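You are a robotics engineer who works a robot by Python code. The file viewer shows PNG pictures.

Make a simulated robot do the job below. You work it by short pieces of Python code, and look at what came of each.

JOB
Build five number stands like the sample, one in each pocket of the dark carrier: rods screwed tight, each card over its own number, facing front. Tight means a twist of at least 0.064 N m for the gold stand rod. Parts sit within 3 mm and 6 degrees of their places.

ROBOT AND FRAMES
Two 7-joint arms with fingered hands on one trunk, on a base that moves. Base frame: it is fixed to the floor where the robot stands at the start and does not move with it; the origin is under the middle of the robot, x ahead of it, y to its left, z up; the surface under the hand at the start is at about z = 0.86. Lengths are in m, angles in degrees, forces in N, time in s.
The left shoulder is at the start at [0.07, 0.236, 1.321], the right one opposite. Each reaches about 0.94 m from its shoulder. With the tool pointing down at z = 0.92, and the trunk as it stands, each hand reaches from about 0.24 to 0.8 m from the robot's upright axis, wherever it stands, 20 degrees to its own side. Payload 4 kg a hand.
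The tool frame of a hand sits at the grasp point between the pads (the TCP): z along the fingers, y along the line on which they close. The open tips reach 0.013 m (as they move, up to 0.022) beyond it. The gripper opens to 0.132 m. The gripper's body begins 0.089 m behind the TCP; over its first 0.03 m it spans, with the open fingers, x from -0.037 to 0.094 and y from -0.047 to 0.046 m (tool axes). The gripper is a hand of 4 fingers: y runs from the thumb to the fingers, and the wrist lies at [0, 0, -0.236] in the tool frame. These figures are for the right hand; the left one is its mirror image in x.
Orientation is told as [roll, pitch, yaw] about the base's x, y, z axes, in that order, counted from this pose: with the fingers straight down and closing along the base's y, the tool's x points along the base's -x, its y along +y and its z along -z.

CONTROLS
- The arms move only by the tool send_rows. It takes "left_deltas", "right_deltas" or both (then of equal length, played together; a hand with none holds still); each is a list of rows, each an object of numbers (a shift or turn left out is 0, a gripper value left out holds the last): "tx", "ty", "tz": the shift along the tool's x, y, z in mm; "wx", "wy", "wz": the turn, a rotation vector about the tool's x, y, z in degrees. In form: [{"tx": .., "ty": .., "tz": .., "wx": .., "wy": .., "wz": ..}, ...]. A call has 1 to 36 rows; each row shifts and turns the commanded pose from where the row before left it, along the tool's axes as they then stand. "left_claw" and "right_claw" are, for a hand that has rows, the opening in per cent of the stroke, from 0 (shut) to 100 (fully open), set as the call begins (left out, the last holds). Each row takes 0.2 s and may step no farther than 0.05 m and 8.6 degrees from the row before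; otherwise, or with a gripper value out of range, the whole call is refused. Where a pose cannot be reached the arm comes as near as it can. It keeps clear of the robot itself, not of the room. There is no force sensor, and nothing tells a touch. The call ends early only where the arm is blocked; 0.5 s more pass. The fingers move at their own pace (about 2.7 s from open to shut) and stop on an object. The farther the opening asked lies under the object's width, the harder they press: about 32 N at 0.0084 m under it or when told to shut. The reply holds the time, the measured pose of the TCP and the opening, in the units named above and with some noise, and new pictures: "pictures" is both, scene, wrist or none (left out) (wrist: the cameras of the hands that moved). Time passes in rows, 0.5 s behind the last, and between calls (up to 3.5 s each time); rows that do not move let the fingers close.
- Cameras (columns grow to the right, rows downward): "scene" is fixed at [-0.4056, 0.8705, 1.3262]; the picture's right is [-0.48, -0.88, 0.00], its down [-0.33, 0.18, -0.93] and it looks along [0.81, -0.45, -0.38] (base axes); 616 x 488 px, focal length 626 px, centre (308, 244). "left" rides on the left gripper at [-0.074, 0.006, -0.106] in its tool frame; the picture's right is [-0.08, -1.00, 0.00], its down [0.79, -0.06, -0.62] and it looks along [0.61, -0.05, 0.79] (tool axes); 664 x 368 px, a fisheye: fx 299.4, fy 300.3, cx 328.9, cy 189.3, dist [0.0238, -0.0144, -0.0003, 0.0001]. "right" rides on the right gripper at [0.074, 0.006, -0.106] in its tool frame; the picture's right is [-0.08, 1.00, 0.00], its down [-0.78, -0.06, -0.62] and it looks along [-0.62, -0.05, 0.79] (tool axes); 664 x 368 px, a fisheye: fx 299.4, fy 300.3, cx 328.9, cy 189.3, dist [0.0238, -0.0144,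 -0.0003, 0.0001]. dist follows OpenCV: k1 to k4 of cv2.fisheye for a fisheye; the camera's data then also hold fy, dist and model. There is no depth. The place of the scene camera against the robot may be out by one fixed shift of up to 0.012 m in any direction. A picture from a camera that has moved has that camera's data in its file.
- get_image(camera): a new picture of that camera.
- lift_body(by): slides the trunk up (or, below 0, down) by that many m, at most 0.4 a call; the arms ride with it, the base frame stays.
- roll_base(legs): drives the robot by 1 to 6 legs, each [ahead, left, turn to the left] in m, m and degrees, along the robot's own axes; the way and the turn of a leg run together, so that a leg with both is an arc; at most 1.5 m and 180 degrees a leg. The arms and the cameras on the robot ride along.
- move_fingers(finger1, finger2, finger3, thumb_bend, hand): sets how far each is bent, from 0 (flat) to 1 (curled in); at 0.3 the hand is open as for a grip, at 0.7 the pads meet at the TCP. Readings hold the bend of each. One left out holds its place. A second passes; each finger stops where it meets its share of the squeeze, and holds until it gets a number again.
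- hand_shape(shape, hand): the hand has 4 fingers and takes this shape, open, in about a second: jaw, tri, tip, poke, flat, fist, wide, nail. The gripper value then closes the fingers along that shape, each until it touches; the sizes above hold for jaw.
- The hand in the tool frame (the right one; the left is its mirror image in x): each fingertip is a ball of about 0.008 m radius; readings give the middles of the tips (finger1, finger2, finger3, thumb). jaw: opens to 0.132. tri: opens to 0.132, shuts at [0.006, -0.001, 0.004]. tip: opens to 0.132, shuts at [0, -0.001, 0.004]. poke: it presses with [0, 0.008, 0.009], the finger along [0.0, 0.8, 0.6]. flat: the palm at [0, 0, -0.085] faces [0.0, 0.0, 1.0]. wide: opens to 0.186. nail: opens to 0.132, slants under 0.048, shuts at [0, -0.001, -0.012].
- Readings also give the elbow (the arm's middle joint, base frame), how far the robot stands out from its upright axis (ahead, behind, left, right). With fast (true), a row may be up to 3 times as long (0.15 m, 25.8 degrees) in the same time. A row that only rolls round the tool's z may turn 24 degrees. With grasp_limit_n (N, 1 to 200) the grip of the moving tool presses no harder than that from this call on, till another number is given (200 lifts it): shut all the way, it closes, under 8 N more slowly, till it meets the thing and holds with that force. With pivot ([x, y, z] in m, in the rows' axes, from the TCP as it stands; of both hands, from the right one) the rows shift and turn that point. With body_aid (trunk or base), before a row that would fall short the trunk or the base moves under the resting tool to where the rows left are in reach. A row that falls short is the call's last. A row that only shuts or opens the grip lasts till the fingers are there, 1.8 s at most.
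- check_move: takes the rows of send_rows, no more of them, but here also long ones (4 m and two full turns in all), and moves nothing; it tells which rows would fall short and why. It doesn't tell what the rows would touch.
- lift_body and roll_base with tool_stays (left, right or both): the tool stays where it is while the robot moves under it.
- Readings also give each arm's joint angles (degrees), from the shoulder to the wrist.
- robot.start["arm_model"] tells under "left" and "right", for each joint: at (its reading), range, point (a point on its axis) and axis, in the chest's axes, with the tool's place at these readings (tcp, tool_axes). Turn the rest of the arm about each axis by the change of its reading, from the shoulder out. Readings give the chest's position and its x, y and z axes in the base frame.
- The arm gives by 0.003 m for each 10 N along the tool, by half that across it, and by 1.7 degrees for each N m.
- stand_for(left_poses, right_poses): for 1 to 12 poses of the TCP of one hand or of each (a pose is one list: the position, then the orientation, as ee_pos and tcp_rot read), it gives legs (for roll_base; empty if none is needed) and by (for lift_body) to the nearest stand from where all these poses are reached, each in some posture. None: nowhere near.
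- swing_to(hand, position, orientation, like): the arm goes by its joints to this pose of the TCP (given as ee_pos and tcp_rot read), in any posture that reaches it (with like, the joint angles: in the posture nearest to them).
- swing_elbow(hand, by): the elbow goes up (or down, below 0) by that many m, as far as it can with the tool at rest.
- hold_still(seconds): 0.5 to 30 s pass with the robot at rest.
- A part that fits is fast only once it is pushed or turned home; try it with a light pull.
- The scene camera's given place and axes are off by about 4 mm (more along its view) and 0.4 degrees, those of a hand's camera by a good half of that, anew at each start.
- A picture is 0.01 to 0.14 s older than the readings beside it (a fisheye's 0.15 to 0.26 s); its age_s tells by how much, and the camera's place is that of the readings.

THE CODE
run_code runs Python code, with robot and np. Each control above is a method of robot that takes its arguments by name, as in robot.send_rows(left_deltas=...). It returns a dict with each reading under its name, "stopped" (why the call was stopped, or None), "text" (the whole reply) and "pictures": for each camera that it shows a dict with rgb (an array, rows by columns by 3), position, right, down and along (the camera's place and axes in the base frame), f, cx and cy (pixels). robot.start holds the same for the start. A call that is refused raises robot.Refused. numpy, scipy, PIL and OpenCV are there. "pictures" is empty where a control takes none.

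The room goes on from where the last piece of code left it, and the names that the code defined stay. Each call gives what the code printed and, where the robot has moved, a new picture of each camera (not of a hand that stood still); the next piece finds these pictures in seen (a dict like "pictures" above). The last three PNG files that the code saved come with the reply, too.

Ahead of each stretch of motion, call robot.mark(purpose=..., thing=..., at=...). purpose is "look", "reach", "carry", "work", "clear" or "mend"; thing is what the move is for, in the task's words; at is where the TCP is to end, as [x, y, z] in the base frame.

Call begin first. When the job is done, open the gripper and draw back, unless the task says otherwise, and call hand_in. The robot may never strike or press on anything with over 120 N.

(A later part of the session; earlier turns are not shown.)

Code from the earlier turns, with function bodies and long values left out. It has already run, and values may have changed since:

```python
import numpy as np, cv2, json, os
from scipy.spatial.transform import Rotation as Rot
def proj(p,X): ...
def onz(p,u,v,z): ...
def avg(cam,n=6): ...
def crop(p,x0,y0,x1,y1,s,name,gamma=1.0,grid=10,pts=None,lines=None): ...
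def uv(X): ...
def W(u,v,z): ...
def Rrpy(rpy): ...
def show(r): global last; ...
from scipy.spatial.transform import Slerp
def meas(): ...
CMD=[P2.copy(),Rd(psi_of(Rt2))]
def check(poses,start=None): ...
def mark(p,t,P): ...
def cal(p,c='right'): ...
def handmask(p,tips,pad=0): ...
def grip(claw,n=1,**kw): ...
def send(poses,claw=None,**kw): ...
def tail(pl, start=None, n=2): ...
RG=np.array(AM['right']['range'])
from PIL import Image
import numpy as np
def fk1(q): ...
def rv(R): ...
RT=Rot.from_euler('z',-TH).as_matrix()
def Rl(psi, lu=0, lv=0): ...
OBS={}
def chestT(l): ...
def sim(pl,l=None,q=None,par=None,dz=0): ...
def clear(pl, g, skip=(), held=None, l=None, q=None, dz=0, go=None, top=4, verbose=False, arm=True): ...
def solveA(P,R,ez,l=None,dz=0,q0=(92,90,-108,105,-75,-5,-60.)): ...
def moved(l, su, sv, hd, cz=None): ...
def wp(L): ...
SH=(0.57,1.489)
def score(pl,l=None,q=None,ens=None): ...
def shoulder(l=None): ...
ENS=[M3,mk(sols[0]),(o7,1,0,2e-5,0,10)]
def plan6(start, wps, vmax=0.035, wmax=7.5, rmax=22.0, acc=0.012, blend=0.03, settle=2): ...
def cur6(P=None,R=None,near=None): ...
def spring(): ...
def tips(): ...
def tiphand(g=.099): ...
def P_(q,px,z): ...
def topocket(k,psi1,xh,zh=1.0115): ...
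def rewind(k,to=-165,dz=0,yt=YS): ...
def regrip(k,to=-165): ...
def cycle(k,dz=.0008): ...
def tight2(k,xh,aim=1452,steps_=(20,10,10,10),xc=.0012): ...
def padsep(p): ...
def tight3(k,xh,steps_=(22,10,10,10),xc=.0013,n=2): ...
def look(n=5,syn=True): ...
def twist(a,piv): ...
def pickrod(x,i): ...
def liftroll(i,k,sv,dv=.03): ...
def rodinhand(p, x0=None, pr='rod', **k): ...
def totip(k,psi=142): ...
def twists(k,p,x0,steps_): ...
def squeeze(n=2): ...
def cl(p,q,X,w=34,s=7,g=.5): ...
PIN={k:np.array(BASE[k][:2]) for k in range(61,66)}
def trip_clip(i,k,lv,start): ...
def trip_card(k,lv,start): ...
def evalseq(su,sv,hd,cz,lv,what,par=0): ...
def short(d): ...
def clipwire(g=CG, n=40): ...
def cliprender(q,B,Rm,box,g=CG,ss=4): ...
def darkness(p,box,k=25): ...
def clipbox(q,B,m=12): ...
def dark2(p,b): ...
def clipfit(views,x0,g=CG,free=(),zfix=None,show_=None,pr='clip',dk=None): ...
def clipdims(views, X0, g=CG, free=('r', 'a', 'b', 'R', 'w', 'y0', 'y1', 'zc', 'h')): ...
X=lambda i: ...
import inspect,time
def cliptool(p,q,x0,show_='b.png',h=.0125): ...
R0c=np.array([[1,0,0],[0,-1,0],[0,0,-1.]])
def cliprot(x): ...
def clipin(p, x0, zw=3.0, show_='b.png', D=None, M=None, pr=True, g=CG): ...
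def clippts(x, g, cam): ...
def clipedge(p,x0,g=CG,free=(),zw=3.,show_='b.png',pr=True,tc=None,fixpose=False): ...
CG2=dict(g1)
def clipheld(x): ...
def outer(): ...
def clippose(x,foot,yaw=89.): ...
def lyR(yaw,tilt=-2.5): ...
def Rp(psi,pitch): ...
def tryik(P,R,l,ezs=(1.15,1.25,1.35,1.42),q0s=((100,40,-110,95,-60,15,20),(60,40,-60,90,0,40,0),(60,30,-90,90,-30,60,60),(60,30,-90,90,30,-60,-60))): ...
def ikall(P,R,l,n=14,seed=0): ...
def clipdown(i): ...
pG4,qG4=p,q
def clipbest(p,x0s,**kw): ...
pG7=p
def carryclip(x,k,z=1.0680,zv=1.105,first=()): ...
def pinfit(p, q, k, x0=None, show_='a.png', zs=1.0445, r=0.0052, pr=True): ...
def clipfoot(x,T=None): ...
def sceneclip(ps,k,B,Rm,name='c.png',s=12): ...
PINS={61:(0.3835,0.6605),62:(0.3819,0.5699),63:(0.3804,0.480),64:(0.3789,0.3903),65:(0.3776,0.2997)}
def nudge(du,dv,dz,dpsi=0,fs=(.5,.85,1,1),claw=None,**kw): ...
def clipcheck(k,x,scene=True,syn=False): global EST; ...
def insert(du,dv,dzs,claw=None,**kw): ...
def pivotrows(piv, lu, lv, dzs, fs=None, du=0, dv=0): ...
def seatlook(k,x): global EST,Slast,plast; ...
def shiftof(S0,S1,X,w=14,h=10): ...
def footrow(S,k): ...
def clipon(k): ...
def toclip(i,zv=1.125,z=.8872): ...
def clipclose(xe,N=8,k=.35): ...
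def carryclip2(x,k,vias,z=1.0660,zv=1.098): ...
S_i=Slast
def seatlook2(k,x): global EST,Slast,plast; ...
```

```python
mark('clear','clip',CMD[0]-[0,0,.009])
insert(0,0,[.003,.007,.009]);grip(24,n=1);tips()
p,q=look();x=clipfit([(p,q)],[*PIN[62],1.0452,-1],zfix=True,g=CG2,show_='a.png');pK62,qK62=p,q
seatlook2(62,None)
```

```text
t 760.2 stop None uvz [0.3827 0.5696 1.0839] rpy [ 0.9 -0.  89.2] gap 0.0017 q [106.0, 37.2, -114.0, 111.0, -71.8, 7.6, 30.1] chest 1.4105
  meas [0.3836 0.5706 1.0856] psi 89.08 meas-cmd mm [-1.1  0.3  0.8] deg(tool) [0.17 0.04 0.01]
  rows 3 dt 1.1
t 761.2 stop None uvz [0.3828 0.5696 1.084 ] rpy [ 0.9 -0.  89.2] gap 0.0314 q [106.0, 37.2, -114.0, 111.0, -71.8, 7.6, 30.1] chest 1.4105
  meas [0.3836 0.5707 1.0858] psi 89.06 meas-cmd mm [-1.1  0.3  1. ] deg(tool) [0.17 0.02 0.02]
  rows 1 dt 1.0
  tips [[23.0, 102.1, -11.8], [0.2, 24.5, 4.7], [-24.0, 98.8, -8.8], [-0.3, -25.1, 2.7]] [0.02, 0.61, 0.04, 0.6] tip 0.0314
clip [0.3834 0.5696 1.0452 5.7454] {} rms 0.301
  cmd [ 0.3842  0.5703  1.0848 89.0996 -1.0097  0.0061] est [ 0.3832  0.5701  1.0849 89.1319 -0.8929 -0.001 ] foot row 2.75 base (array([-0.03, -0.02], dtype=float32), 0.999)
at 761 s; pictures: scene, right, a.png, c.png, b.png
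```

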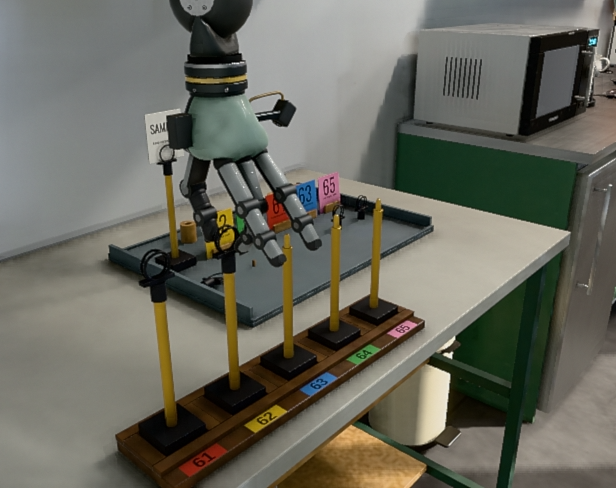

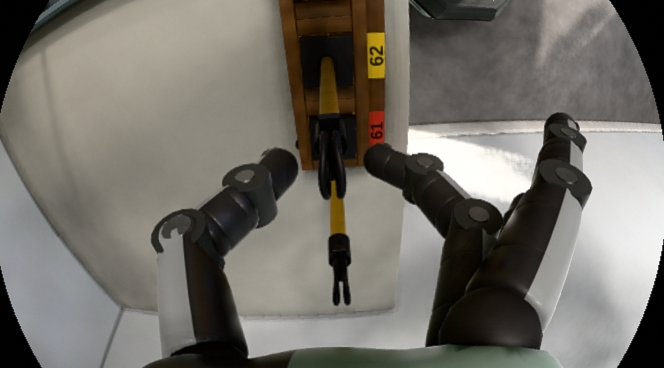

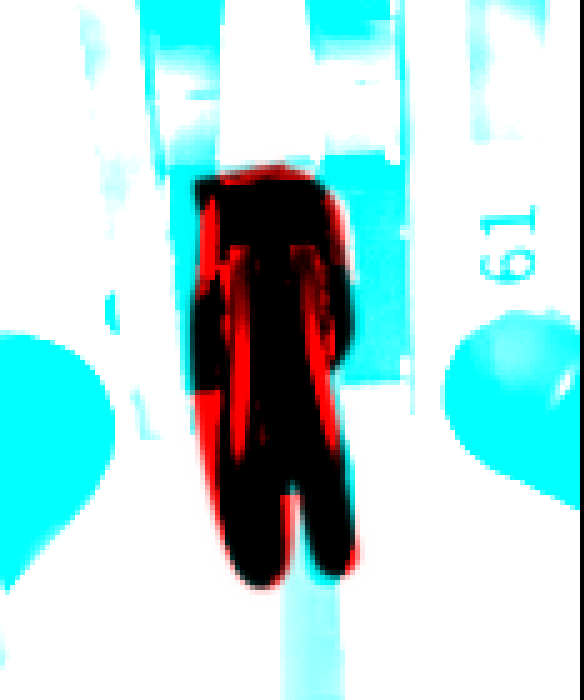

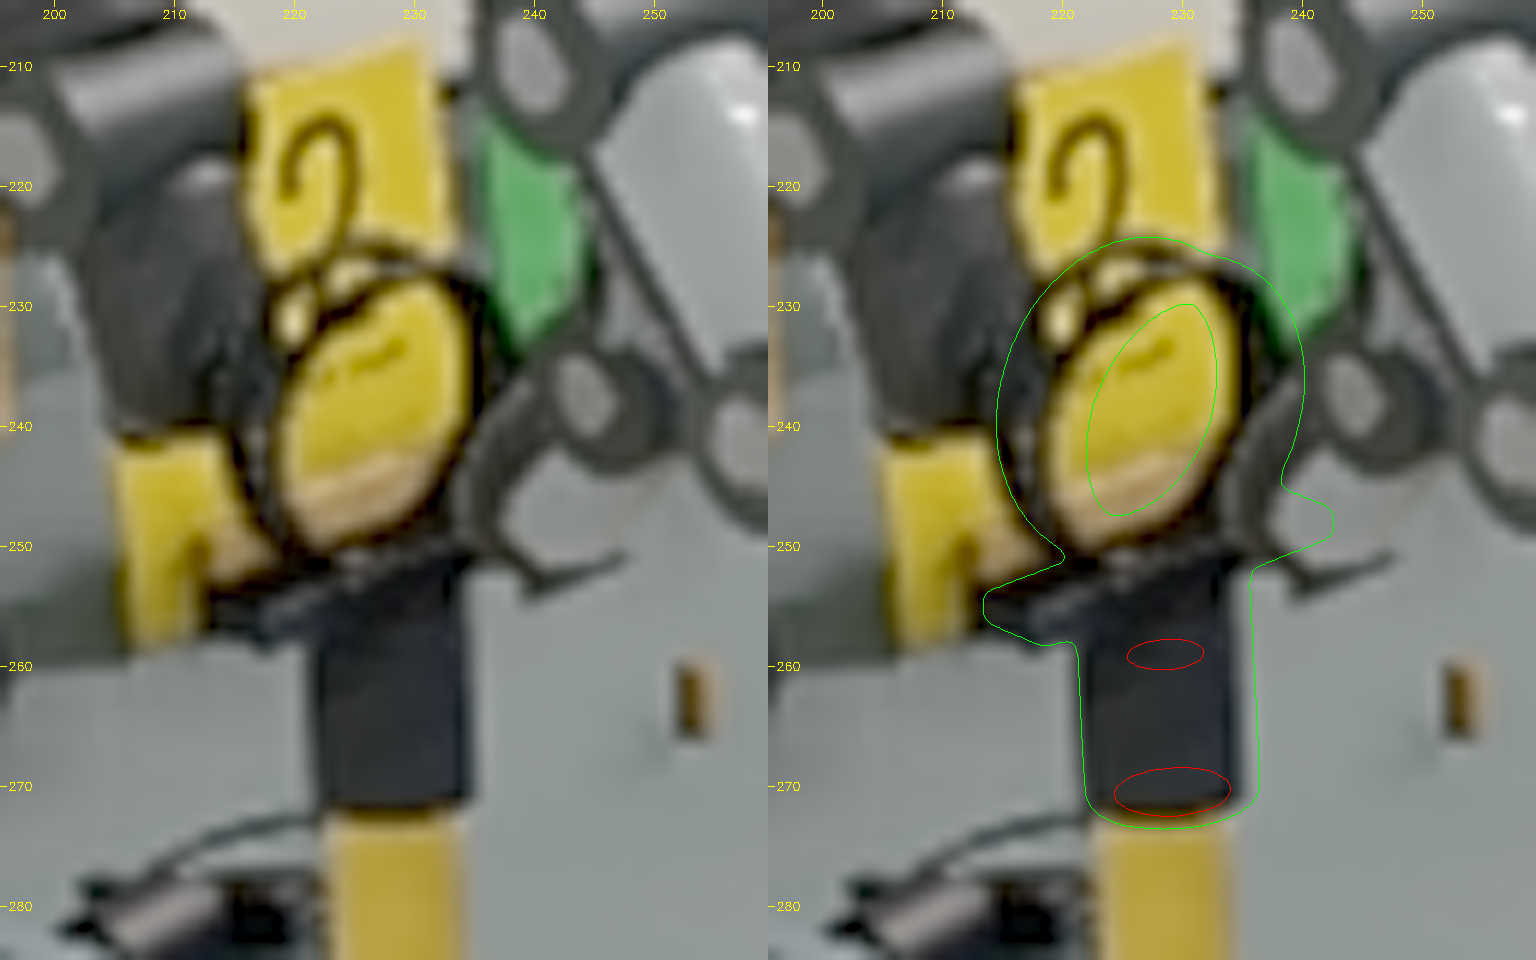

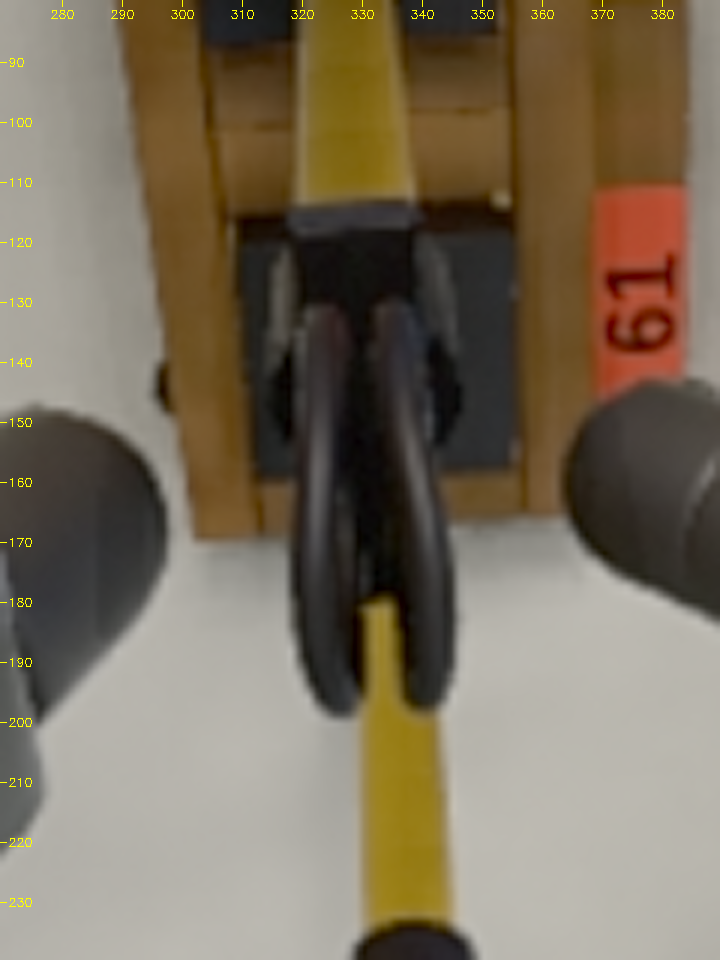

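```python
PIN[62]=np.array([.3830,.5682]);clipon(62)
CG3=dict(CG2);CG3.update(r=.0071,w=.0013,R=.0131,y0=.0022,y1=.0035,b=.0043,a=.0172)
def lyfit(views,x0,g=CG3,show_='a.png',zc=.8771,tilt=-2.8):
    # x: foot u, v and heading of the axis (foot to rings)
    R=lyR(x0[2],tilt);C=W(x0[0],x0[1],zc)+R[:,2]*.025;bx=[];D=[];M=[]
    for p,q in views:
        c=proj(q,np.array([C+[a,b,c_] for a in(-.032,.032) for b in(-.032,.032) for c_ in(-.008,.008)]));b=[int(c[:,0].min()),int(c[:,1].min()),int(c[:,0].max()),min(int(c[:,1].max()),p['rgb'].shape[0])];bx.append(b)
        D.append(np.clip((darkness(p,b,45)-.25)/.3,0,1));M.append(~p['mask'][b[1]:b[3],b[0]:b[2]])
    sc=np.array([.001,.001,3]);z=np.zeros(3);x0=np.array(x0,float)
    rend=lambda z,i:cliprender(views[i][1],W(*(x0+z*sc)[:2],zc),lyR((x0+z*sc)[2],tilt),bx[i],g)
    for bl in(4,2,1,.01):
        f=lambda z:np.r_[np.concatenate([cv2.GaussianBlur((rend(z,i)-D[i])*M[i],(0,0),bl).ravel() for i in range(len(views))]),z*.02]
        J=lambda z,h=.15:np.array([(f(z+h*e)-f(z-h*e))/(2*h) for e in np.eye(3)]).T
        for it in range(6): z=z-np.linalg.lstsq(J(z),f(z),rcond=None)[0]
    x=x0+z*sc;print('lying',np.round(x,4),'rms',round(float(np.sqrt(np.mean(f(z)**2))),3));ims=[]
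    for i,(p,q) in enumerate(views):
        s=max(2,int(700/(bx[i][2]-bx[i][0])));c=crop(p,*bx[i],s,None,gamma=.55,grid=0);cs,_=cv2.findContours((cv2.resize(rend(z,i),None,fx=s,fy=s,interpolation=cv2.INTER_CUBIC)>.5).astype(np.uint8),cv2.RETR_LIST,cv2.CHAIN_APPROX_NONE);cv2.drawContours(c,cs,-1,(0,255,0),1);ims.append(c)
    h=max(a.shape[0] for a in ims);Image.fromarray(np.hstack([np.pad(a,((0,h-a.shape[0]),(0,4),(0,0))) for a in ims])).save(show_);return x
LY=lyfit([(pG7,cal(pG7)),(pG4,qG4)],[.652,.395,285])
```

```text
lying [  0.6463   0.4029 283.6821] rms 0.346
at 761 s; pictures: a.png
```

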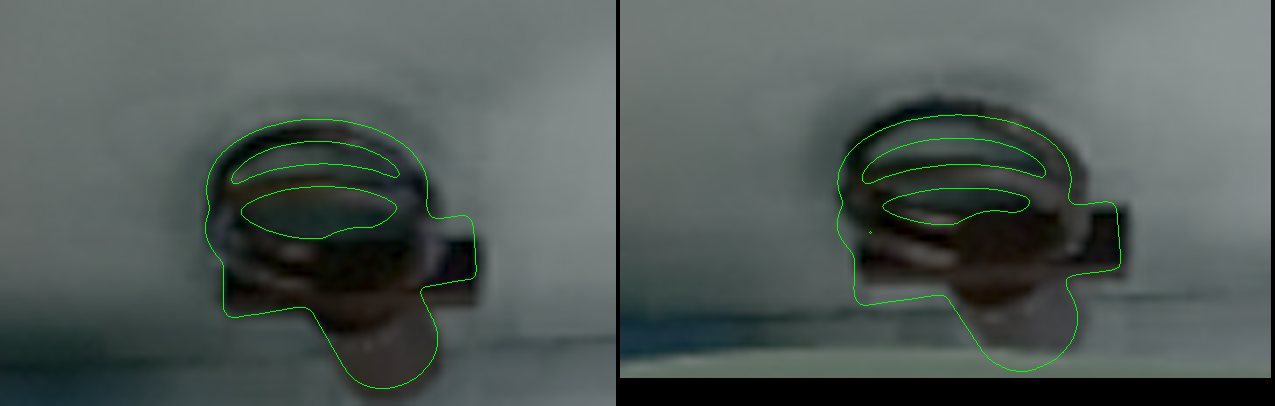

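```python
def poses(seq,n=8):
    out=[]
    for (P0,R0),(P1,R1) in zip(seq[:-1],seq[1:]):
        w=rv(R1@R0.T);m=int(max(2,np.ceil(np.linalg.norm(P1-P0)/.03),np.ceil(np.linalg.norm(w)/.12)))
        out+=[(P0+f*(P1-P0),Rot.from_rotvec(w*f).as_matrix()@R0) for f in np.arange(1,m+1)/m]
    return out
def trial(l,k,psi,pitch,par=0):
    st=(W(.60,.36,1.05),Rl(104));q=solveA(*st,l['chest position'][2]+.03,l,q0=(100,55,-120,110,-70,0,0))
    Rm=Rot.from_rotvec(.5*rv(Rp(psi,pitch)@Rl(104).T)).as_matrix()@Rl(104)
    pl=poses([st,(W(PIN[k][0]+.08,PIN[k][1],1.14),Rm),(W(*PIN[k],1.11),Rp(psi,pitch)),(W(*PIN[k],1.06),Rp(psi,pitch))])
    Q,err,PT=sim(pl,l,q,ENS[par]);mg=np.minimum(Q-RG[:,0],RG[:,1]-Q);E=PT[:,3];gap=(np.hypot(np.maximum(SH[0]-E[:,0],0),np.maximum(SH[1]-E[:,2],0))-.053).min()
    return round(1000*err.max()),int(mg.min()),int(mg.min(0).argmin()+1),round(np.abs(np.diff(Q,axis=0)).max()),round(1000*gap),np.round(Q[-1]).astype(int).tolist(),np.round(E[-1],2).tolist()
for (su,sv,hd) in [(.141,.224,46.7),(.141,0,46.7),(0,0,46.7),(-.1,0,46.7),(-.2,0.1,20)]:
    l=moved(last,su,sv,hd)
    for k in(63,65):
        for psi in(179,-1):
            print((su,sv,hd),k,psi,trial(l,k,psi,90))
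```

```text
(0.141, 0.224, 46.7) 63 179 (277, 0, 2, 9, 36, [92, -23, -147, 111, -84, 7, 24], [0.24, 0.56, 1.39])
(0.141, 0.224, 46.7) 63 -1 (218, 0, 3, 36, 33, [73, 43, -129, 60, 15, 108, 143], [0.48, 0.26, 1.31])
(0.141, 0.224, 46.7) 65 179 (328, 0, 2, 12, 48, [77, -23, -147, 135, -84, 23, 57], [0.24, 0.55, 1.32])
(0.141, 0.224, 46.7) 65 -1 (292, 0, 3, 31, 34, [104, 48, -147, 89, -31, 99, 73], [0.49, 0.24, 1.44])
(0.141, 0, 46.7) 63 179 (245, 0, 2, 19, 60, [71, -23, -147, 42, -84, -31, -25], [0.23, 0.32, 1.29])
(0.141, 0, 46.7) 63 -1 (295, 0, 3, 60, 71, [63, 3, -111, 2, 1, 115, 145], [0.34, 0.23, 1.24])
(0.141, 0, 46.7) 65 179 (268, 0, 2, 7, 51, [92, -23, -147, 104, -84, 4, 17], [0.25, 0.33, 1.4])
(0.141, 0, 46.7) 65 -1 (290, 0, 3, 60, 59, [72, 38, -126, 55, 9, 109, 140], [0.47, 0.07, 1.3])
(0, 0, 46.7) 63 179 (236, 0, 2, 28, 268, [65, -23, -147, 22, -84, -50, -51], [0.08, 0.3, 1.25])
(0, 0, 46.7) 63 -1 (370, 0, 3, 56, 235, [68, 10, -116, 2, -1, 115, 133], [0.24, 0.21, 1.27])
(0, 0, 46.7) 65 179 (318, 0, 2, 28, 208, [97, -23, -147, 104, -84, -9, 10], [0.1, 0.33, 1.42])
(0, 0, 46.7) 65 -1 (421, 0, 3, 60, 208, [62, 22, -120, 3, 0, 115, 131], [0.27, 0.14, 1.24])
(-0.1, 0, 46.7) 63 179 (377, 0, 2, 44, 298, [70, -3, -119, 34, -76, -80, -72], [0.09, 0.27, 1.28])
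(-0.1, 0, 46.7) 63 -1 (460, 0, 3, 46, 296, [71, 13, -121, 2, -1, 115, 121], [0.16, 0.2, 1.29])
(-0.1, 0, 46.7) 65 179 (665, 0, 2, 56, 297, [93, -8, -147, 93, -84, -30, -5], [0.09, 0.3, 1.4])
(-0.1, 0, 46.7) 65 -1 (487, 0, 3, 39, 296, [65, 25, -124, 2, -1, 115, 119], [0.19, 0.13, 1.26])
(-0.2, 0.1, 20) 63 179 (433, 0, 2, 55, 380, [76, -13, -137, 51, -72, -75, -65], [0.07, 0.3, 1.31])
(-0.2, 0.1, 20) 63 -1 (463, 0, 3, 45, 380, [77, -7, -142, 2, -1, 115, 106], [0.09, 0.27, 1.31])
(-0.2, 0.1, 20) 65 179 (400, 0, 3, 48, 378, [79, 22, -128, 88, -64, -100, -74], [0.14, 0.11, 1.33])
(-0.2, 0.1, 20) 65 -1 (479, 0, 3, 38, 379, [76, 4, -143, 2, -1, 115, 102], [0.11, 0.21, 1.3])
at 761 s; pictures: none, as the robot has not moved
```

```python
def trial2(l,k,psi,pitch,psi0=104,p0=0,par=0):
    st=(W(.55,.36,1.08),Rp(psi0,p0));q=solveA(*st,l['chest position'][2]+.03,l,q0=(100,55,-120,110,-70,0,0 if psi0>0 else -150))
    seq=[st]+[(W(.55+f*(PIN[k][0]-.55),.36+f*(PIN[k][1]-.36),1.08+.04*min(1,2*f)),Rp(psi0+f*(psi-psi0),p0+f*(pitch-p0))) for f in(.25,.5,.75,1)]+[(W(*PIN[k],1.06),Rp(psi,pitch))]
    pl=poses(seq);Q,err,PT=sim(pl,l,q,ENS[par]);mg=np.minimum(Q-RG[:,0],RG[:,1]-Q);E=PT[:,3];gap=(np.hypot(np.maximum(SH[0]-E[:,0],0),np.maximum(SH[1]-E[:,2],0))-.053).min()
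    return round(1000*err.max()),int(mg.min()),int(mg.min(0).argmin()+1),round(np.abs(np.diff(Q,axis=0)).max()),round(1000*gap),np.round(Q[-1]).astype(int).tolist(),np.round(E[-1],2).tolist()
t0=time.time()
for (su,sv,hd) in [(.141,.224,46.7),(.141,0,46.7),(.141,-.1,46.7),(0,.1,46.7)]:
    l=moved(last,su,sv,hd)
    for psi,pitch in[(179,60),(-1,60),(210,90),(240,90),(270,90),(300,90),(330,90),(359,90),(359,60)]:
        r=trial2(l,65,psi,pitch)
        if r[0]<60: print((su,sv),psi,pitch,r)
    for psi,pitch in[(-1,-60),(-1,-90),(-181,-60),(60,-90),(90,-90),(120,-90),(179,-90),(179,-60)]:
        r=trial2(l,65,psi,pitch,psi0=-76)
        if r[0]<60: print((su,sv),psi,pitch,r)
print(time.time()-t0)
```

```text
(0.141, 0) 179 60 (32, 0, 2, 6, 48, [107, -23, -147, 122, -84, -9, 10], [0.24, 0.33, 1.47])
(0.141, -0.1) 179 60 (50, 0, 2, 5, 103, [106, -23, -145, 102, -84, -7, -9], [0.24, 0.23, 1.47])
17.306296825408936
at 761 s; pictures: none, as the robot has not moved
```

```python
t0=time.time()
for (su,sv,hd) in [(.141,.224,46.7),(.141,0,46.7)]:
    l=moved(last,su,sv,hd)
    for k in(63,65):
        for psi,pitch in[(179,90),(179,70),(-1,90),(-1,70),(-1,-90),(179,-90),(179,-65)]:
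            print((su,sv),k,psi,pitch,ikall(W(*PIN[k],1.06),Rp(psi,pitch),l,n=12))
print(time.time()-t0)
```

```text
(0.141, 0.224) 63 179 90 [(9, [-25, -14, -31, 111, 70, 21, 78], [-0.01, 0.21, 1.1])]
(0.141, 0.224) 63 179 70 [(5, [-24, -17, -34, 124, 75, 1, 62], [-0.02, 0.23, 1.1])]
(0.141, 0.224) 63 -1 90 [(7, [77, 41, -134, 61, 3, 108, 129], [0.48, 0.27, 1.33])]
(0.141, 0.224) 63 -1 70 [(2, [94, 36, -144, 71, -52, 88, 78], [0.48, 0.31, 1.41]), (0, [72, 43, -128, 60, 84, 108, -151], [0.47, 0.26, 1.31])]
(0.141, 0.224) 63 -1 -90 [(9, [-25, -13, -32, 110, 70, 21, -102], [-0.01, 0.21, 1.1])]
(0.141, 0.224) 63 179 -90 [(7, [76, 42, -133, 61, 6, 108, -47], [0.48, 0.27, 1.32]), (2, [65, 44, -117, 57, 33, 112, -16], [0.47, 0.25, 1.28])]
(0.141, 0.224) 63 179 -65 [(8, [95, 39, -138, 74, -61, 80, -106], [0.48, 0.3, 1.41])]
(0.141, 0.224) 65 179 90 [(16, [-50, 1, -24, 127, 67, 20, 92], [-0.03, 0.05, 1.16])]
(0.141, 0.224) 65 179 70 [(0, [-51, 1, -26, 143, 68, -4, 78], [-0.03, 0.04, 1.17])]
(0.141, 0.224) 65 -1 90 [(1, [74, 62, -142, 72, 45, 113, 157], [0.47, 0.15, 1.34])]
(0.141, 0.224) 65 -1 70 []
(0.141, 0.224) 65 -1 -90 [(16, [-50, 2, -24, 127, 67, 20, -88], [-0.03, 0.05, 1.16])]
(0.141, 0.224) 65 179 -90 [(0, [77, 61, -147, 73, 42, 112, -27], [0.48, 0.15, 1.34])]
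(0.141, 0.224) 65 179 -65 [(2, [-63, 132, -1, 95, -26, 78, -97], [0.48, 0.21, 1.49]), (2, [-64, 139, -15, 95, 16, 78, -69], [0.48, 0.24, 1.5])]
(0.141, 0) 63 179 90 []
(0.141, 0) 63 179 70 []
(0.141, 0) 63 -1 90 []
(0.141, 0) 63 -1 70 []
(0.141, 0) 63 -1 -90 []
(0.141, 0) 63 179 -90 []
(0.141, 0) 63 179 -65 [(13, [79, 12, -133, 28, 3, 101, -38], [0.4, 0.21, 1.32])]
(0.141, 0) 65 179 90 [(5, [-20, -17, -32, 104, 72, 22, 78], [-0.0, 0.02, 1.09])]
(0.141, 0) 65 179 70 [(2, [-18, -21, -34, 117, 77, 2, 62], [-0.01, 0.04, 1.1])]
(0.141, 0) 65 -1 90 [(6, [75, 36, -130, 55, -2, 109, 128], [0.47, 0.08, 1.31])]
(0.141, 0) 65 -1 70 [(5, [93, 34, -142, 68, -42, 89, 90], [0.48, 0.1, 1.4]), (4, [70, 38, -124, 54, 79, 108, -152], [0.47, 0.06, 1.3])]
(0.141, 0) 65 -1 -90 [(5, [-20, -17, -33, 104, 72, 22, -102], [-0.0, 0.02, 1.09])]
(0.141, 0) 65 179 -90 [(6, [73, 37, -128, 55, 4, 109, -45], [0.47, 0.07, 1.31])]
(0.141, 0) 65 179 -65 [(10, [93, 34, -137, 69, -57, 82, -100], [0.48, 0.1, 1.41])]
19.1173095703125
at 761 s; pictures: none, as the robot has not moved
```

```python
def fkw(q,l=None):
    l=l or last;c,A=chestT(l);qn=np.array(l['right_joint angles'],float);off=fk1(qn)[0]-A.T@(RT@np.array(l['right_ee_pos'])-c);p_,t,pts,ax=fk1(np.array(q,float))
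    return RT.T@(A@(p_-off)+c),RT.T@A@t
qa=solveA(W(.645,.39,.96),Rl(104),1.40,q0=(90,55,-122,75,-55,10,-20));qb=solveA(W(*PIN[63],1.115),Rp(-1,90),1.36,q0=(77,41,-134,61,3,108,129));print(np.round(qa),np.round(qb))
for f in np.linspace(0,1,9):
    P,R=fkw(qa+f*(qb-qa));print(round(f,2),uv(P),'z',np.round(RT@R[:,2],2),'x',np.round(RT@R[:,0],2))
for dz in(0,.04):
  for hd in(35,46.7,60):
    l=moved(last,.141,.224,hd,1.41+dz);print(dz,hd,[ikall(W(*PIN[63],z),Rp(-1,90),l,n=10)[:1] for z in(1.055,1.11)])
```

```text
[  91.   58. -120.   75.  -62.    8.  -38.] [  83.   47. -133.   70.    9.  106.  141.]
0.0 [0.645 0.39  0.96 ] z [-0. -0. -1.] x [ 0.24 -0.97 -0.  ]
0.12 [0.6097 0.4448 0.9526] z [-0.15  0.18 -0.97] x [-0.11 -0.98 -0.16]
0.25 [0.5713 0.4922 0.9584] z [-0.31  0.33 -0.89] x [-0.43 -0.89 -0.18]
0.38 [0.531  0.5282 0.9756] z [-0.47  0.43 -0.77] x [-0.65 -0.76 -0.02]
0.5 [0.4907 0.5496 1.0012] z [-0.63  0.47 -0.62] x [-0.72 -0.65  0.24]
0.62 [0.4529 0.5549 1.0317] z [-0.77  0.45 -0.45] x [-0.63 -0.55  0.54]
0.75 [0.4203 0.5438 1.0631] z [-0.89  0.36 -0.28] x [-0.42 -0.43  0.8 ]
0.88 [0.3958 0.5177 1.092 ] z [-0.97  0.21 -0.13] x [-0.18 -0.25  0.95]
1.0 [0.3818 0.4797 1.115 ] z [-1.    0.02 -0.  ] x [0. 0. 1.]
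0 35 [[(7, [78, 29, -138, 60, 2, 108, 128], [0.48, 0.28, 1.32])], [(8, [87, 33, -138, 70, -2, 106, 128], [0.49, 0.26, 1.37])]]
0 46.7 [[(7, [76, 41, -134, 60, 3, 108, 129], [0.48, 0.28, 1.32])], [(9, [86, 45, -137, 70, 0, 106, 130], [0.49, 0.26, 1.37])]]
0 60 [[(6, [72, 54, -129, 60, 3, 108, 129], [0.48, 0.28, 1.32])], [(8, [83, 59, -133, 70, 3, 106, 134], [0.49, 0.25, 1.36])]]
0.04 35 [[(4, [71, 26, -136, 51, 5, 110, 128], [0.46, 0.29, 1.33])], [(8, [81, 30, -138, 63, 1, 107, 128], [0.48, 0.27, 1.38])]]
0.04 46.7 [[(4, [69, 36, -132, 50, 4, 110, 128], [0.46, 0.29, 1.33])], [(7, [79, 42, -135, 63, 2, 107, 129], [0.48, 0.27, 1.38])]]
0.04 60 [[(4, [65, 48, -125, 50, 3, 111, 126], [0.46, 0.29, 1.33])], [(7, [75, 55, -130, 63, 3, 107, 130], [0.48, 0.27, 1.37])]]
at 761 s; pictures: none, as the robot has not moved
```

```python
def smooth(seq,vmax=.035,wmax=7.5,acc=.011,settle=2):
    # time a dense list of poses with one smooth speed profile
    P=np.array([s[0] for s in seq]);Rs=Rot.from_matrix([s[1] for s in seq]);d=np.maximum(np.linalg.norm(np.diff(P,axis=0),axis=1),np.degrees((Rs[1:]*Rs[:-1].inv()).magnitude())*vmax/wmax)+1e-9
    s=np.r_[0,np.cumsum(d)];L=s[-1];Ta=min(vmax/acc,np.sqrt(L/acc));vp=acc*Ta;T=L/vp+Ta;K=max(1,int(np.ceil(T-1e-6)));tt=np.arange(1,K+1)*T/K
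    f=np.clip(np.where(tt<Ta,.5*acc*tt**2,np.where(tt>T-Ta,L-.5*acc*(T-tt)**2,vp*(tt-Ta/2))),0,L);sl=Slerp(s,Rs)
    pl=[(np.array([np.interp(x,s,P[:,k]) for k in range(3)]),sl(x).as_matrix()) for x in f];return tail(pl,n=settle) if settle else pl
from scipy.interpolate import CubicSpline,PchipInterpolator
def swingpath(T0,T1,q0,q1,pos,l=None,a=.12,b=.88,n=120):
    # orientation from the joint-space line, bent onto the two ends; position through given (f,u,v,z) points
    pc=PchipInterpolator([0]+[p[0] for p in pos]+[1],np.array([T0[0]]+[W(*p[1:]) for p in pos]+[T1[0]]));R0,R1=fkw(q0,l)[1],fkw(q1,l)[1];e0,e1=rv(T0[1]@R0.T),rv(T1[1]@R1.T);out=[]
    for f in np.linspace(0,1,n):
        g=np.clip((f-a)/(b-a),0,1);g=.5*g+.5*g*g*(3-2*g);R=fkw(q0+g*(q1-q0),l)[1];out.append((pc(f),Rot.from_rotvec((1-g)*e0+g*e1).as_matrix()@R))
    return out
def lyheld():
    return np.array([[x,y,.005,r] for x,y,r in[(-.004,0,.009),(.005,0,.009),(.012,.013,.006),(.012,-.013,.006),(.027,0,.015)]])
OBS.pop('fallen',None)
for dz in(0,-.05,-.1):
    l=moved(last,*shoulder()[:2],46.7,1.4105+dz);T0=(W(.649,.393,.882),Rl(104));T1=(W(*PIN[63],1.078),Rp(-1,91))
    q0=solveA(*T0,1.36+dz*.6,l,q0=(90,55,-122,75,-55,10,-20));q1=solveA(*T1,1.33+dz*.4,l,q0=(77,41,-134,61,3,108,129))
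    pl=smooth(swingpath(T0,T1,q0,q1,[(.12,.648,.393,.92),(.35,.58,.43,1.0),(.6,.47,.47,1.09),(.78,.40,.478,1.118),(.9,.383,.479,1.105)],l));print(dz,len(pl),np.round(q0),np.round(q1))
    clear(pl,.012,held=lyheld(),go=.08,l=l,q=q0,top=7)
```

```text
0 30 [  82.   52. -123.   65.  -52.   11.  -39.] [  77.   44. -131.   64.    9.  108.  138.]
  model0: err 0 margin 0 (j3) elbow z 1.350..1.404 end [0.481 0.287 1.35 ] [  82   40 -139   63  -13  108  114] dq 11
  model1: err 0 margin 5 (j3) elbow z 1.351..1.404 end [0.48  0.29  1.351] [  83   39 -140   63  -14  108  112] dq 12
  gaps: trayfloor -2 (HELD at [0.649 0.393 0.887]); traywallL 4 (f3 at [0.649 0.393 0.887]); P63 4 (HELD at [0.382 0.48  1.078]); table 4 (HELD at [0.649 0.393 0.887]); K62r 12 (f3 at [0.382 0.479 1.089]); R63 20 (HELD at [0.382 0.48  1.078]); K62s 22 (f3 at [0.382 0.48  1.078]); shelf 64 (arm at [0.417 0.477 1.114])
-0.05 31 [  86.   56. -117.   70.  -60.    7.  -40.] [  83.   49. -130.   72.   12.  107.  146.]
  model0: err 0 margin 0 (j3) elbow z 1.333..1.386 end [0.488 0.267 1.338] [  90   44 -140   72  -15  107  116] dq 12
  model1: err 0 margin 5 (j3) elbow z 1.333..1.381 end [0.488 0.27  1.34 ] [  91   43 -141   72  -17  107  114] dq 12
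  gaps: trayfloor -2 (HELD at [0.649 0.393 0.887]); traywallL 4 (f3 at [0.649 0.393 0.887]); P63 4 (HELD at [0.382 0.48  1.078]); table 4 (HELD at [0.649 0.393 0.887]); K62r 12 (f3 at [0.382 0.479 1.091]); R63 20 (HELD at [0.382 0.48  1.078]); K62s 22 (f3 at [0.382 0.48  1.078]); shelf 79 (arm at [0.404 0.478 1.118])
-0.1 31 [  91.   59. -114.   75.  -68.    6.  -40.] [  90.   53. -131.   79.    9.  106.  148.]
  model0: err 0 margin 0 (j3) elbow z 1.302..1.365 end [0.491 0.245 1.32 ] [  98   47 -140   78  -17  106  119] dq 12
  model1: err 0 margin 5 (j3) elbow z 1.303..1.358 end [0.491 0.246 1.321] [  98   47 -140   78  -18  106  118] dq 11
  gaps: trayfloor -2 (HELD at [0.649 0.393 0.887]); traywallL 4 (f3 at [0.649 0.393 0.887]); P63 4 (HELD at [0.382 0.48  1.078]); table 4 (HELD at [0.649 0.393 0.887]); K62r 12 (f3 at [0.382 0.479 1.089]); R63 20 (HELD at [0.382 0.48  1.078]); K62s 22 (f3 at [0.382 0.48  1.078]); shelf 96 (arm at [0.404 0.478 1.118])
at 761 s; pictures: none, as the robot has not moved
```

```python
l=last;T0=(W(.649,.393,.882),Rl(104));T1=(W(*PIN[63],1.078),Rp(-1,91))
q0=solveA(*T0,1.36,l,q0=(90,55,-122,75,-55,10,-20));q1=solveA(*T1,1.33,l,q0=(77,41,-134,61,3,108,129))
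POS=[(.12,.648,.393,.92),(.35,.58,.43,1.0),(.6,.47,.47,1.09),(.78,.40,.478,1.118),(.9,.383,.479,1.105)]
sw=smooth(swingpath(T0,T1,q0,q1,POS,l))
pre=wp([(.383,.57,1.125,89,0,0),(.50,.50,1.11,95,0,0),(.60,.42,1.03,102,0,0),(.649,.393,.96,104,0,0),(.649,.393,.882,104,0,0)])
r=check(pre+sw[1:-2]+[T1,(W(*PIN[63],1.066),T1[1]),(W(*PIN[63],1.054),T1[1])]);print({k:v for k,v in r.items() if k not in('text','pictures')})
Q=clear(sw,.012,held=lyheld(),go=.08,q=q0,top=3,verbose=True)
```

```text
35 rows: every row is in reach
right fingertips at the last pose, as now bent (base frame): [[0.175, 0.68, 1.076], [0.184, 0.6, 1.054], [0.172, 0.676, 1.03], [0.202, 0.555, 1.054]]
{'stopped': None, 'every row is in reach': '', 'right fingertips at the last pose, as now bent (base frame)': [[0.175, 0.68, 1.076], [0.184, 0.6, 1.054], [0.172, 0.676, 1.03], [0.202, 0.555, 1.054]]}
  model0: err 0 margin 0 (j3) elbow z 1.349..1.404 end [0.479 0.287 1.349] [  82   39 -139   63  -13  108  114] dq 11
      [0.649 0.393 0.887] [  82   52 -123   65  -53   11  -39] [0.487 0.218 1.363]
      [0.649 0.393 0.903] [  85   53 -123   68  -54   10  -38] [0.488 0.211 1.373]
      [0.647 0.394 0.926] [  87   55 -122   70  -57   11  -37] [0.489 0.2   1.384]
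      [0.64  0.398 0.941] [  88   58 -120   72  -58   14  -32] [0.488 0.186 1.389]
      [0.629 0.405 0.955] [  89   60 -117   73  -59   16  -27] [0.486 0.174 1.391]
      [0.616 0.412 0.967] [  88   62 -115   74  -60   19  -22] [0.485 0.164 1.392]
      [0.604 0.419 0.978] [  88   63 -113   75  -60   23  -16] [0.483 0.155 1.392]
      [0.592 0.425 0.989] [  87   64 -111   76  -61   26  -11] [0.482 0.148 1.391]
      [0.581 0.43  0.999] [  86   65 -109   76  -62   30   -6] [0.481 0.143 1.389]
      [0.57  0.434 1.01 ] [  85   66 -107   75  -63   35   -1] [0.48  0.141 1.388]
      [0.558 0.438 1.021] [  85   66 -106   74  -64   39    4] [0.479 0.139 1.386]
      [0.546 0.442 1.032] [  84   66 -104   74  -65   43    8] [0.479 0.14  1.384]
      [0.533 0.447 1.043] [  83   65 -103   73  -67   48   12] [0.48  0.143 1.382]
      [0.521 0.452 1.054] [  82   64 -103   71  -69   52   16] [0.481 0.148 1.38 ]
      [0.508 0.456 1.064] [  82   63 -103   70  -72   57   20] [0.483 0.157 1.377]
      [0.495 0.461 1.074] [  82   61 -105   68  -75   62   22] [0.485 0.17  1.376]
      [0.483 0.465 1.082] [  84   58 -109   65  -77   68   24] [0.487 0.187 1.377]
      [0.471 0.47  1.09 ] [  87   54 -117   63  -78   77   26] [0.489 0.21  1.382]
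      [0.458 0.473 1.096] [  90   50 -127   63  -75   86   30] [0.49  0.232 1.391]
      [0.445 0.476 1.103] [  92   46 -135   63  -71   93   36] [0.489 0.251 1.397]
      [0.431 0.477 1.109] [  93   43 -140   65  -67   99   42] [0.488 0.267 1.401]
      [0.417 0.477 1.114] [  94   41 -144   66  -62  103   51] [0.486 0.279 1.404]
      [0.405 0.478 1.117] [  94   40 -146   68  -54  105   62] [0.485 0.286 1.404]
      [0.396 0.478 1.117] [  93   38 -147   68  -45  108   74] [0.483 0.296 1.4  ]
      [0.388 0.479 1.113] [  91   38 -146   67  -34  109   90] [0.482 0.298 1.39 ]
      [0.382 0.479 1.099] [  88   37 -144   65  -25  110  101] [0.48  0.299 1.373]
      [0.382 0.48  1.083] [  84   38 -142   63  -20  109  106] [0.479 0.296 1.358]
      [0.382 0.48  1.079] [  83   38 -141   63  -17  109  109] [0.479 0.293 1.353]
      [0.382 0.48  1.078] [  83   39 -140   63  -14  109  112] [0.479 0.29  1.35 ]
      [0.382 0.48  1.078] [  82   39 -139   63  -13  108  114] [0.479 0.287 1.349]
  model1: err 0 margin 5 (j3) elbow z 1.350..1.404 end [0.479 0.29  1.35 ] [  83   39 -140   63  -14  109  112] dq 11
  gaps: trayfloor -2 (HELD at [0.649 0.393 0.887]); traywallL 4 (f3 at [0.649 0.393 0.887]); P63 4 (HELD at [0.382 0.48  1.078]); shelf 65 (arm at [0.417 0.477 1.114])
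at 761 s; pictures: scene
```

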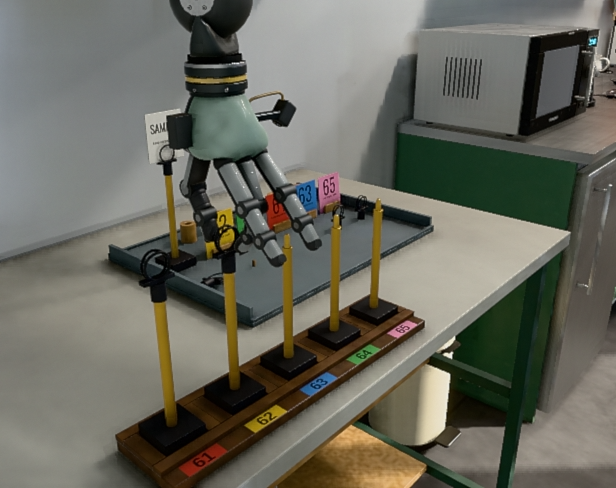

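```python
s=cur6();pl=plan6(s,[(s[0],s[1],1.128,*s[3:]),(.50,.50,1.115,95,0,0),(.62,.41,1.01,103,0,0),(.649,.392,.965,104,0,0),(.649,.392,.935,104,0,0)],vmax=.04,acc=.010,blend=.025)
clear(pl,.031,held=tiphand(),go=.132,top=5);sc_=score(pl);print(sc_);assert sc_[0].min()>.02 and sc_[1].min()>2
mark('mend','clip',W(.649,.393,.882))
send(pl);tips()
p,q=look(8);pL1,qL1=p,q
crop(p,240,50,440,230,6,'b.png',gamma=.6)
LY=lyfit([(p,q)],LY)
```

```text
model0: err 0 margin 11 (j5) elbow z 1.398..1.511 end [0.49  0.204 1.398] [  92   55 -128   72  -56   11  -36] dq 6
  model1: err 0 margin 12 (j5) elbow z 1.391..1.517 end [0.489 0.199 1.391] [  89   55 -123   71  -58   10  -38] dq 6
  gaps: K62r 9 (f2 at [0.384 0.57  1.089]); K62s 14 (f2 at [0.384 0.57  1.089]); P62 23 (thumb at [0.384 0.57  1.089]); shelf 31 (arm at [0.555 0.459 1.067]); traywallL 33 (thumb at [0.649 0.392 0.935])
(array([0.0349, 0.0348, 0.0342]), array([10.8757, 11.91  ,  9.3057]), array([0., 0., 0.]), array([1.3982, 1.3907, 1.3913]))
t 765.6 stop None uvz [0.65   0.3915 0.935 ] rpy [ -0.3   0.2 104.3] gap 0.0318 q [89.9, 55.4, -124.0, 72.0, -57.1, 9.5, -37.6] chest 1.4121
  meas [0.6493 0.3915 0.9343] psi 104.2 meas-cmd mm [ 0.3 -0.5 -0.7] deg(tool) [ 0.38  0.22 -0.2 ]
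  rows 18 dt 4.4
  tips [[23.0, 102.1, -11.8], [0.2, 24.5, 4.7], [-24.0, 98.8, -8.8], [-0.3, -25.1, 2.7]] [0.01, 0.6, 0.04, 0.6] tip 0.0318
lying [  0.6474   0.4035 282.8752] rms 0.261
at 766 s; pictures: scene, right, b.png, a.png
```

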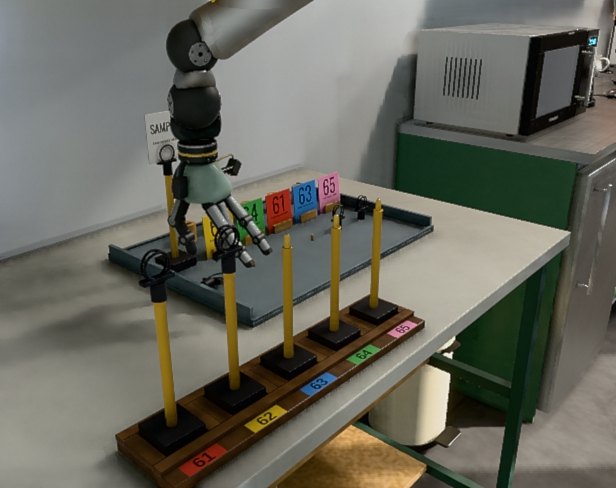

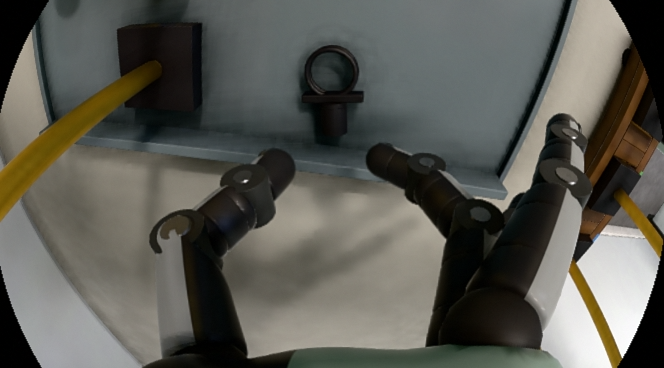

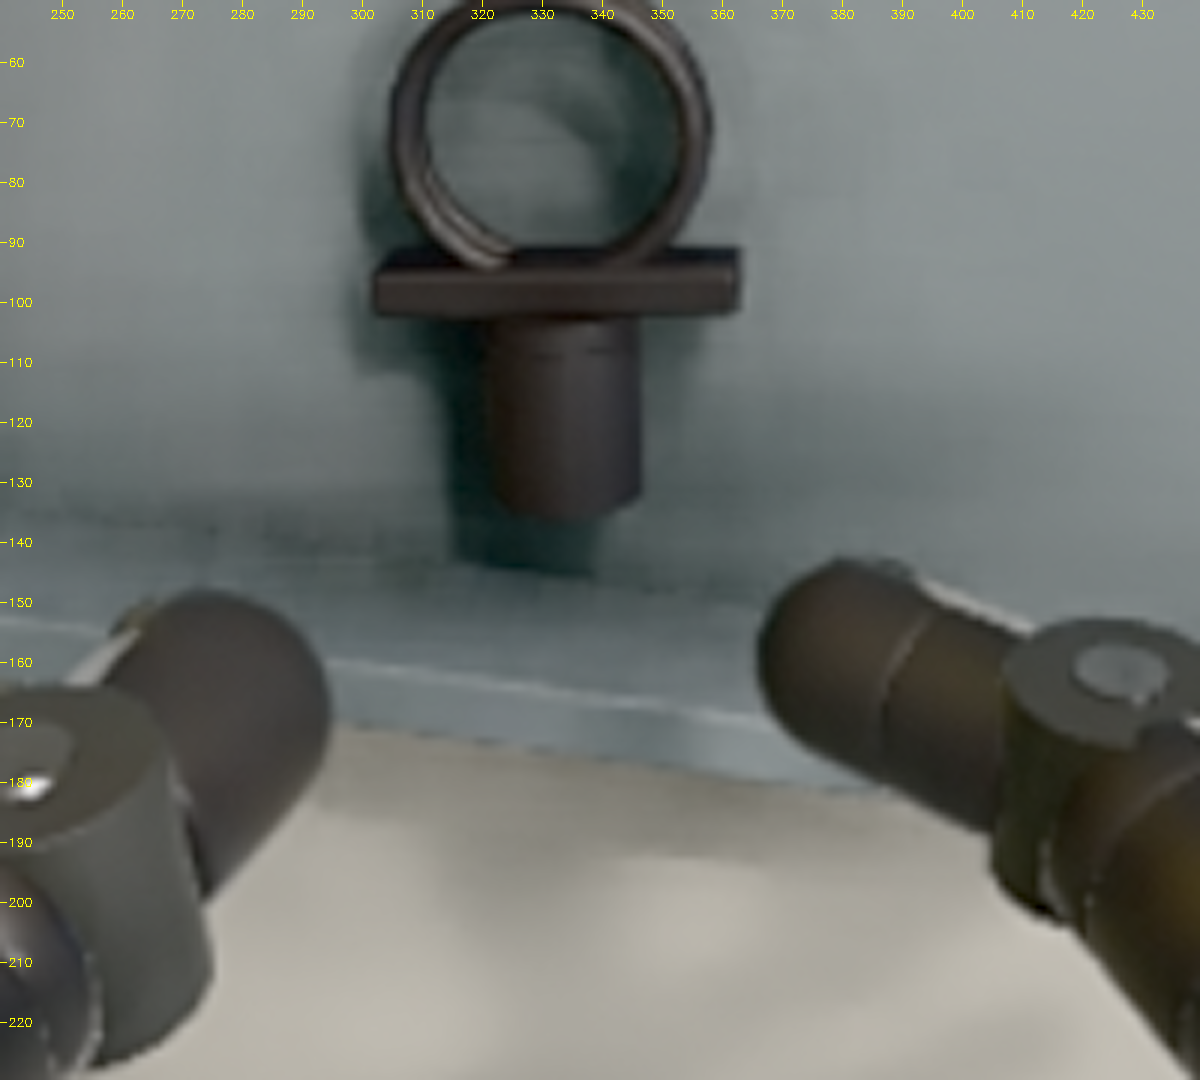

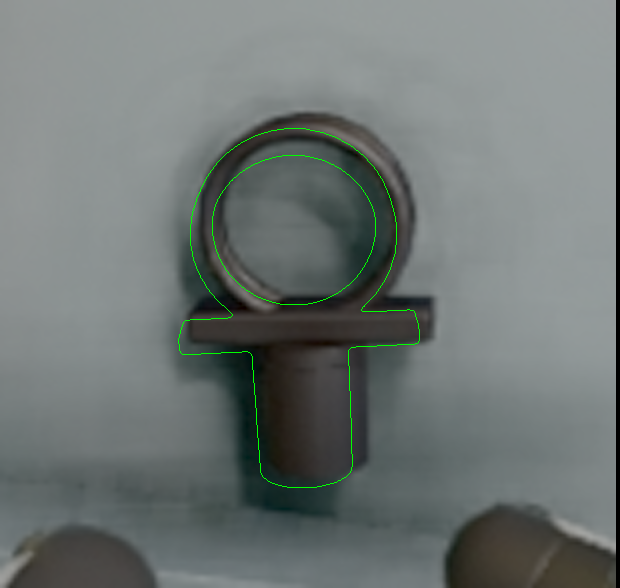

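```python
def redmask(p,b):
    F=p['frgb'][b[1]:b[3],b[0]:b[2]];g=F.mean(2);ratio=(F[...,0]-F[...,1])/(g+15)
    return np.clip(np.maximum((ratio+.075)/.06,(32-g)/10*(ratio>-.1)),0,1)*np.clip((105-g)/20,0,1)
def posefit(q,D,M,b,B0,R0,g,free=(),pw=(.02,.02,3,.02,.02,.02),show_='a.png',p=None,bls=(3,1.5,.7)):
    # pose change: shift along u, v, z (mm) and turn about the clip's own axes (2 deg), about the crossbar's middle
    def pose(z):
        R=R0@Rot.from_rotvec(np.radians(2*z[3:6])).as_matrix();return B0+R0[:,2]*.022+W(*z[:3])/1000-R[:,2]*.022,R
    def rend(z):
        gg=dict(g);gg.update({k:g[k]+.001*v for k,v in zip(free,z[6:])});return cliprender(q,*pose(z),b,gg)
    n=6+len(free);z=np.zeros(n)
    for bl in bls:
        f=lambda z:np.r_[cv2.GaussianBlur((rend(z)-D)*M,(0,0),bl).ravel(),z*np.r_[pw,[.5 if bl<1.6 else 10]*len(free)]]
        J=lambda z,h=.15:np.array([(f(z+h*e)-f(z-h*e))/(2*h) for e in np.eye(n)]).T
        for it in range(5): z=z-np.linalg.lstsq(J(z),f(z),rcond=None)[0]
    B,R=pose(z);A=RT@R;gg=dict(g);gg.update({k:g[k]+.001*v for k,v in zip(free,z[6:])})
    print('  foot',uv(B),'axis',np.round(A[:,2],3),'bar',np.round(A[:,0],3),{k:round(gg[k],4) for k in free},'rms',round(float(np.sqrt(np.mean(f(z)**2))),3))
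    if show_:
        s=max(2,int(750/(b[3]-b[1])));r=rend(z);c=crop(p,*b,s,None,gamma=.55,grid=0);cs,_=cv2.findContours((cv2.resize(r,None,fx=s,fy=s,interpolation=cv2.INTER_CUBIC)>.5).astype(np.uint8),cv2.RETR_LIST,cv2.CHAIN_APPROX_NONE);cv2.drawContours(c,cs,-1,(0,255,0),1)
        Image.fromarray(np.hstack([c,cv2.resize((np.dstack([1-D,1-r,1-r])*(.6+.4*M[...,None])*255).astype(np.uint8),None,fx=s,fy=s,interpolation=cv2.INTER_NEAREST)])).save(show_)
    return B,R,gg
b=[294,36,372,146];CG3.update(h=.0195,t=.004)
R_=lyR(283,-1.5)
BL,RL,CG4=posefit(qL1,redmask(pL1,b),np.ones((b[3]-b[1],b[2]-b[0]),bool),b,W(.6455,.402,.8771),R_,CG3,free=('r','a','b','h','t','R','w','zc'),pw=(.02,.02,10,.5,.02,.1),p=pL1)
print('wall foot',[uv(onz(qL1,*px,.870)) for px in[(280,138.5),(350,146.5)]],'wall top',[uv(onz(qL1,*px,.893)) for px in[(300,160.5),(360,168)]])
```

```text
foot [0.6461 0.4009 0.8773] axis [ 0.22  -0.975 -0.033] bar [ 0.966  0.222 -0.13 ] {'r': np.float64(0.0079), 'a': np.float64(0.0173), 'b': np.float64(0.0046), 'h': np.float64(0.0199), 't': np.float64(0.0037), 'R': np.float64(0.0137), 'w': np.float64(0.0013), 'zc': np.float64(0.0368)} rms 0.068
wall foot [array([0.6792, 0.4163, 0.87  ]), array([0.6327, 0.4144, 0.87  ])] wall top [array([0.6638, 0.4162, 0.893 ]), array([0.6276, 0.4151, 0.893 ])]
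at 766 s; pictures: a.png
```

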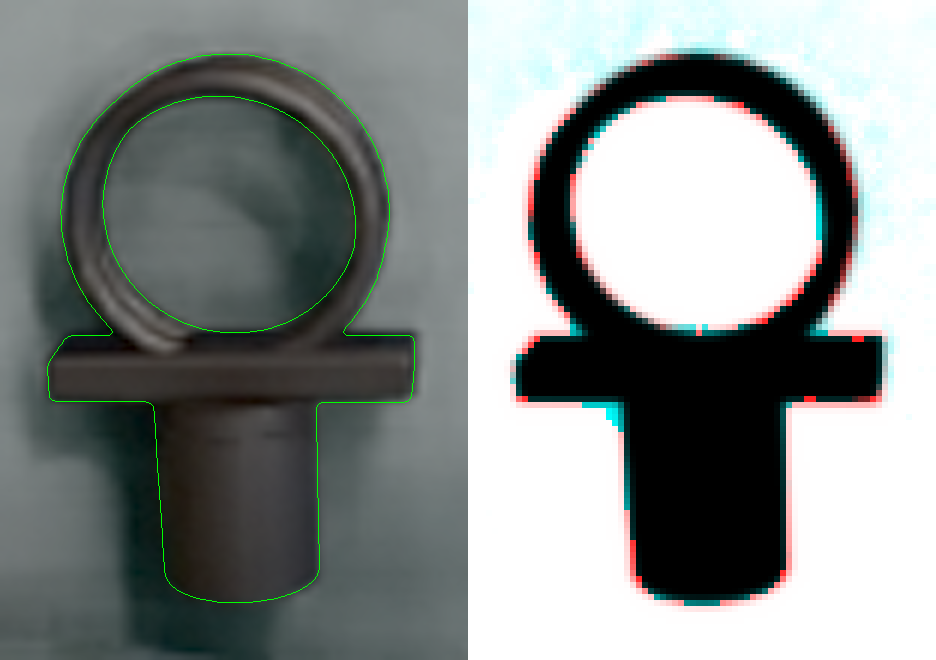

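```python
print(uv(BL+RL[:,2]*.0095))
```

```text
[0.6482 0.3916 0.8769]
at 766 s; pictures: none, as the robot has not moved
```

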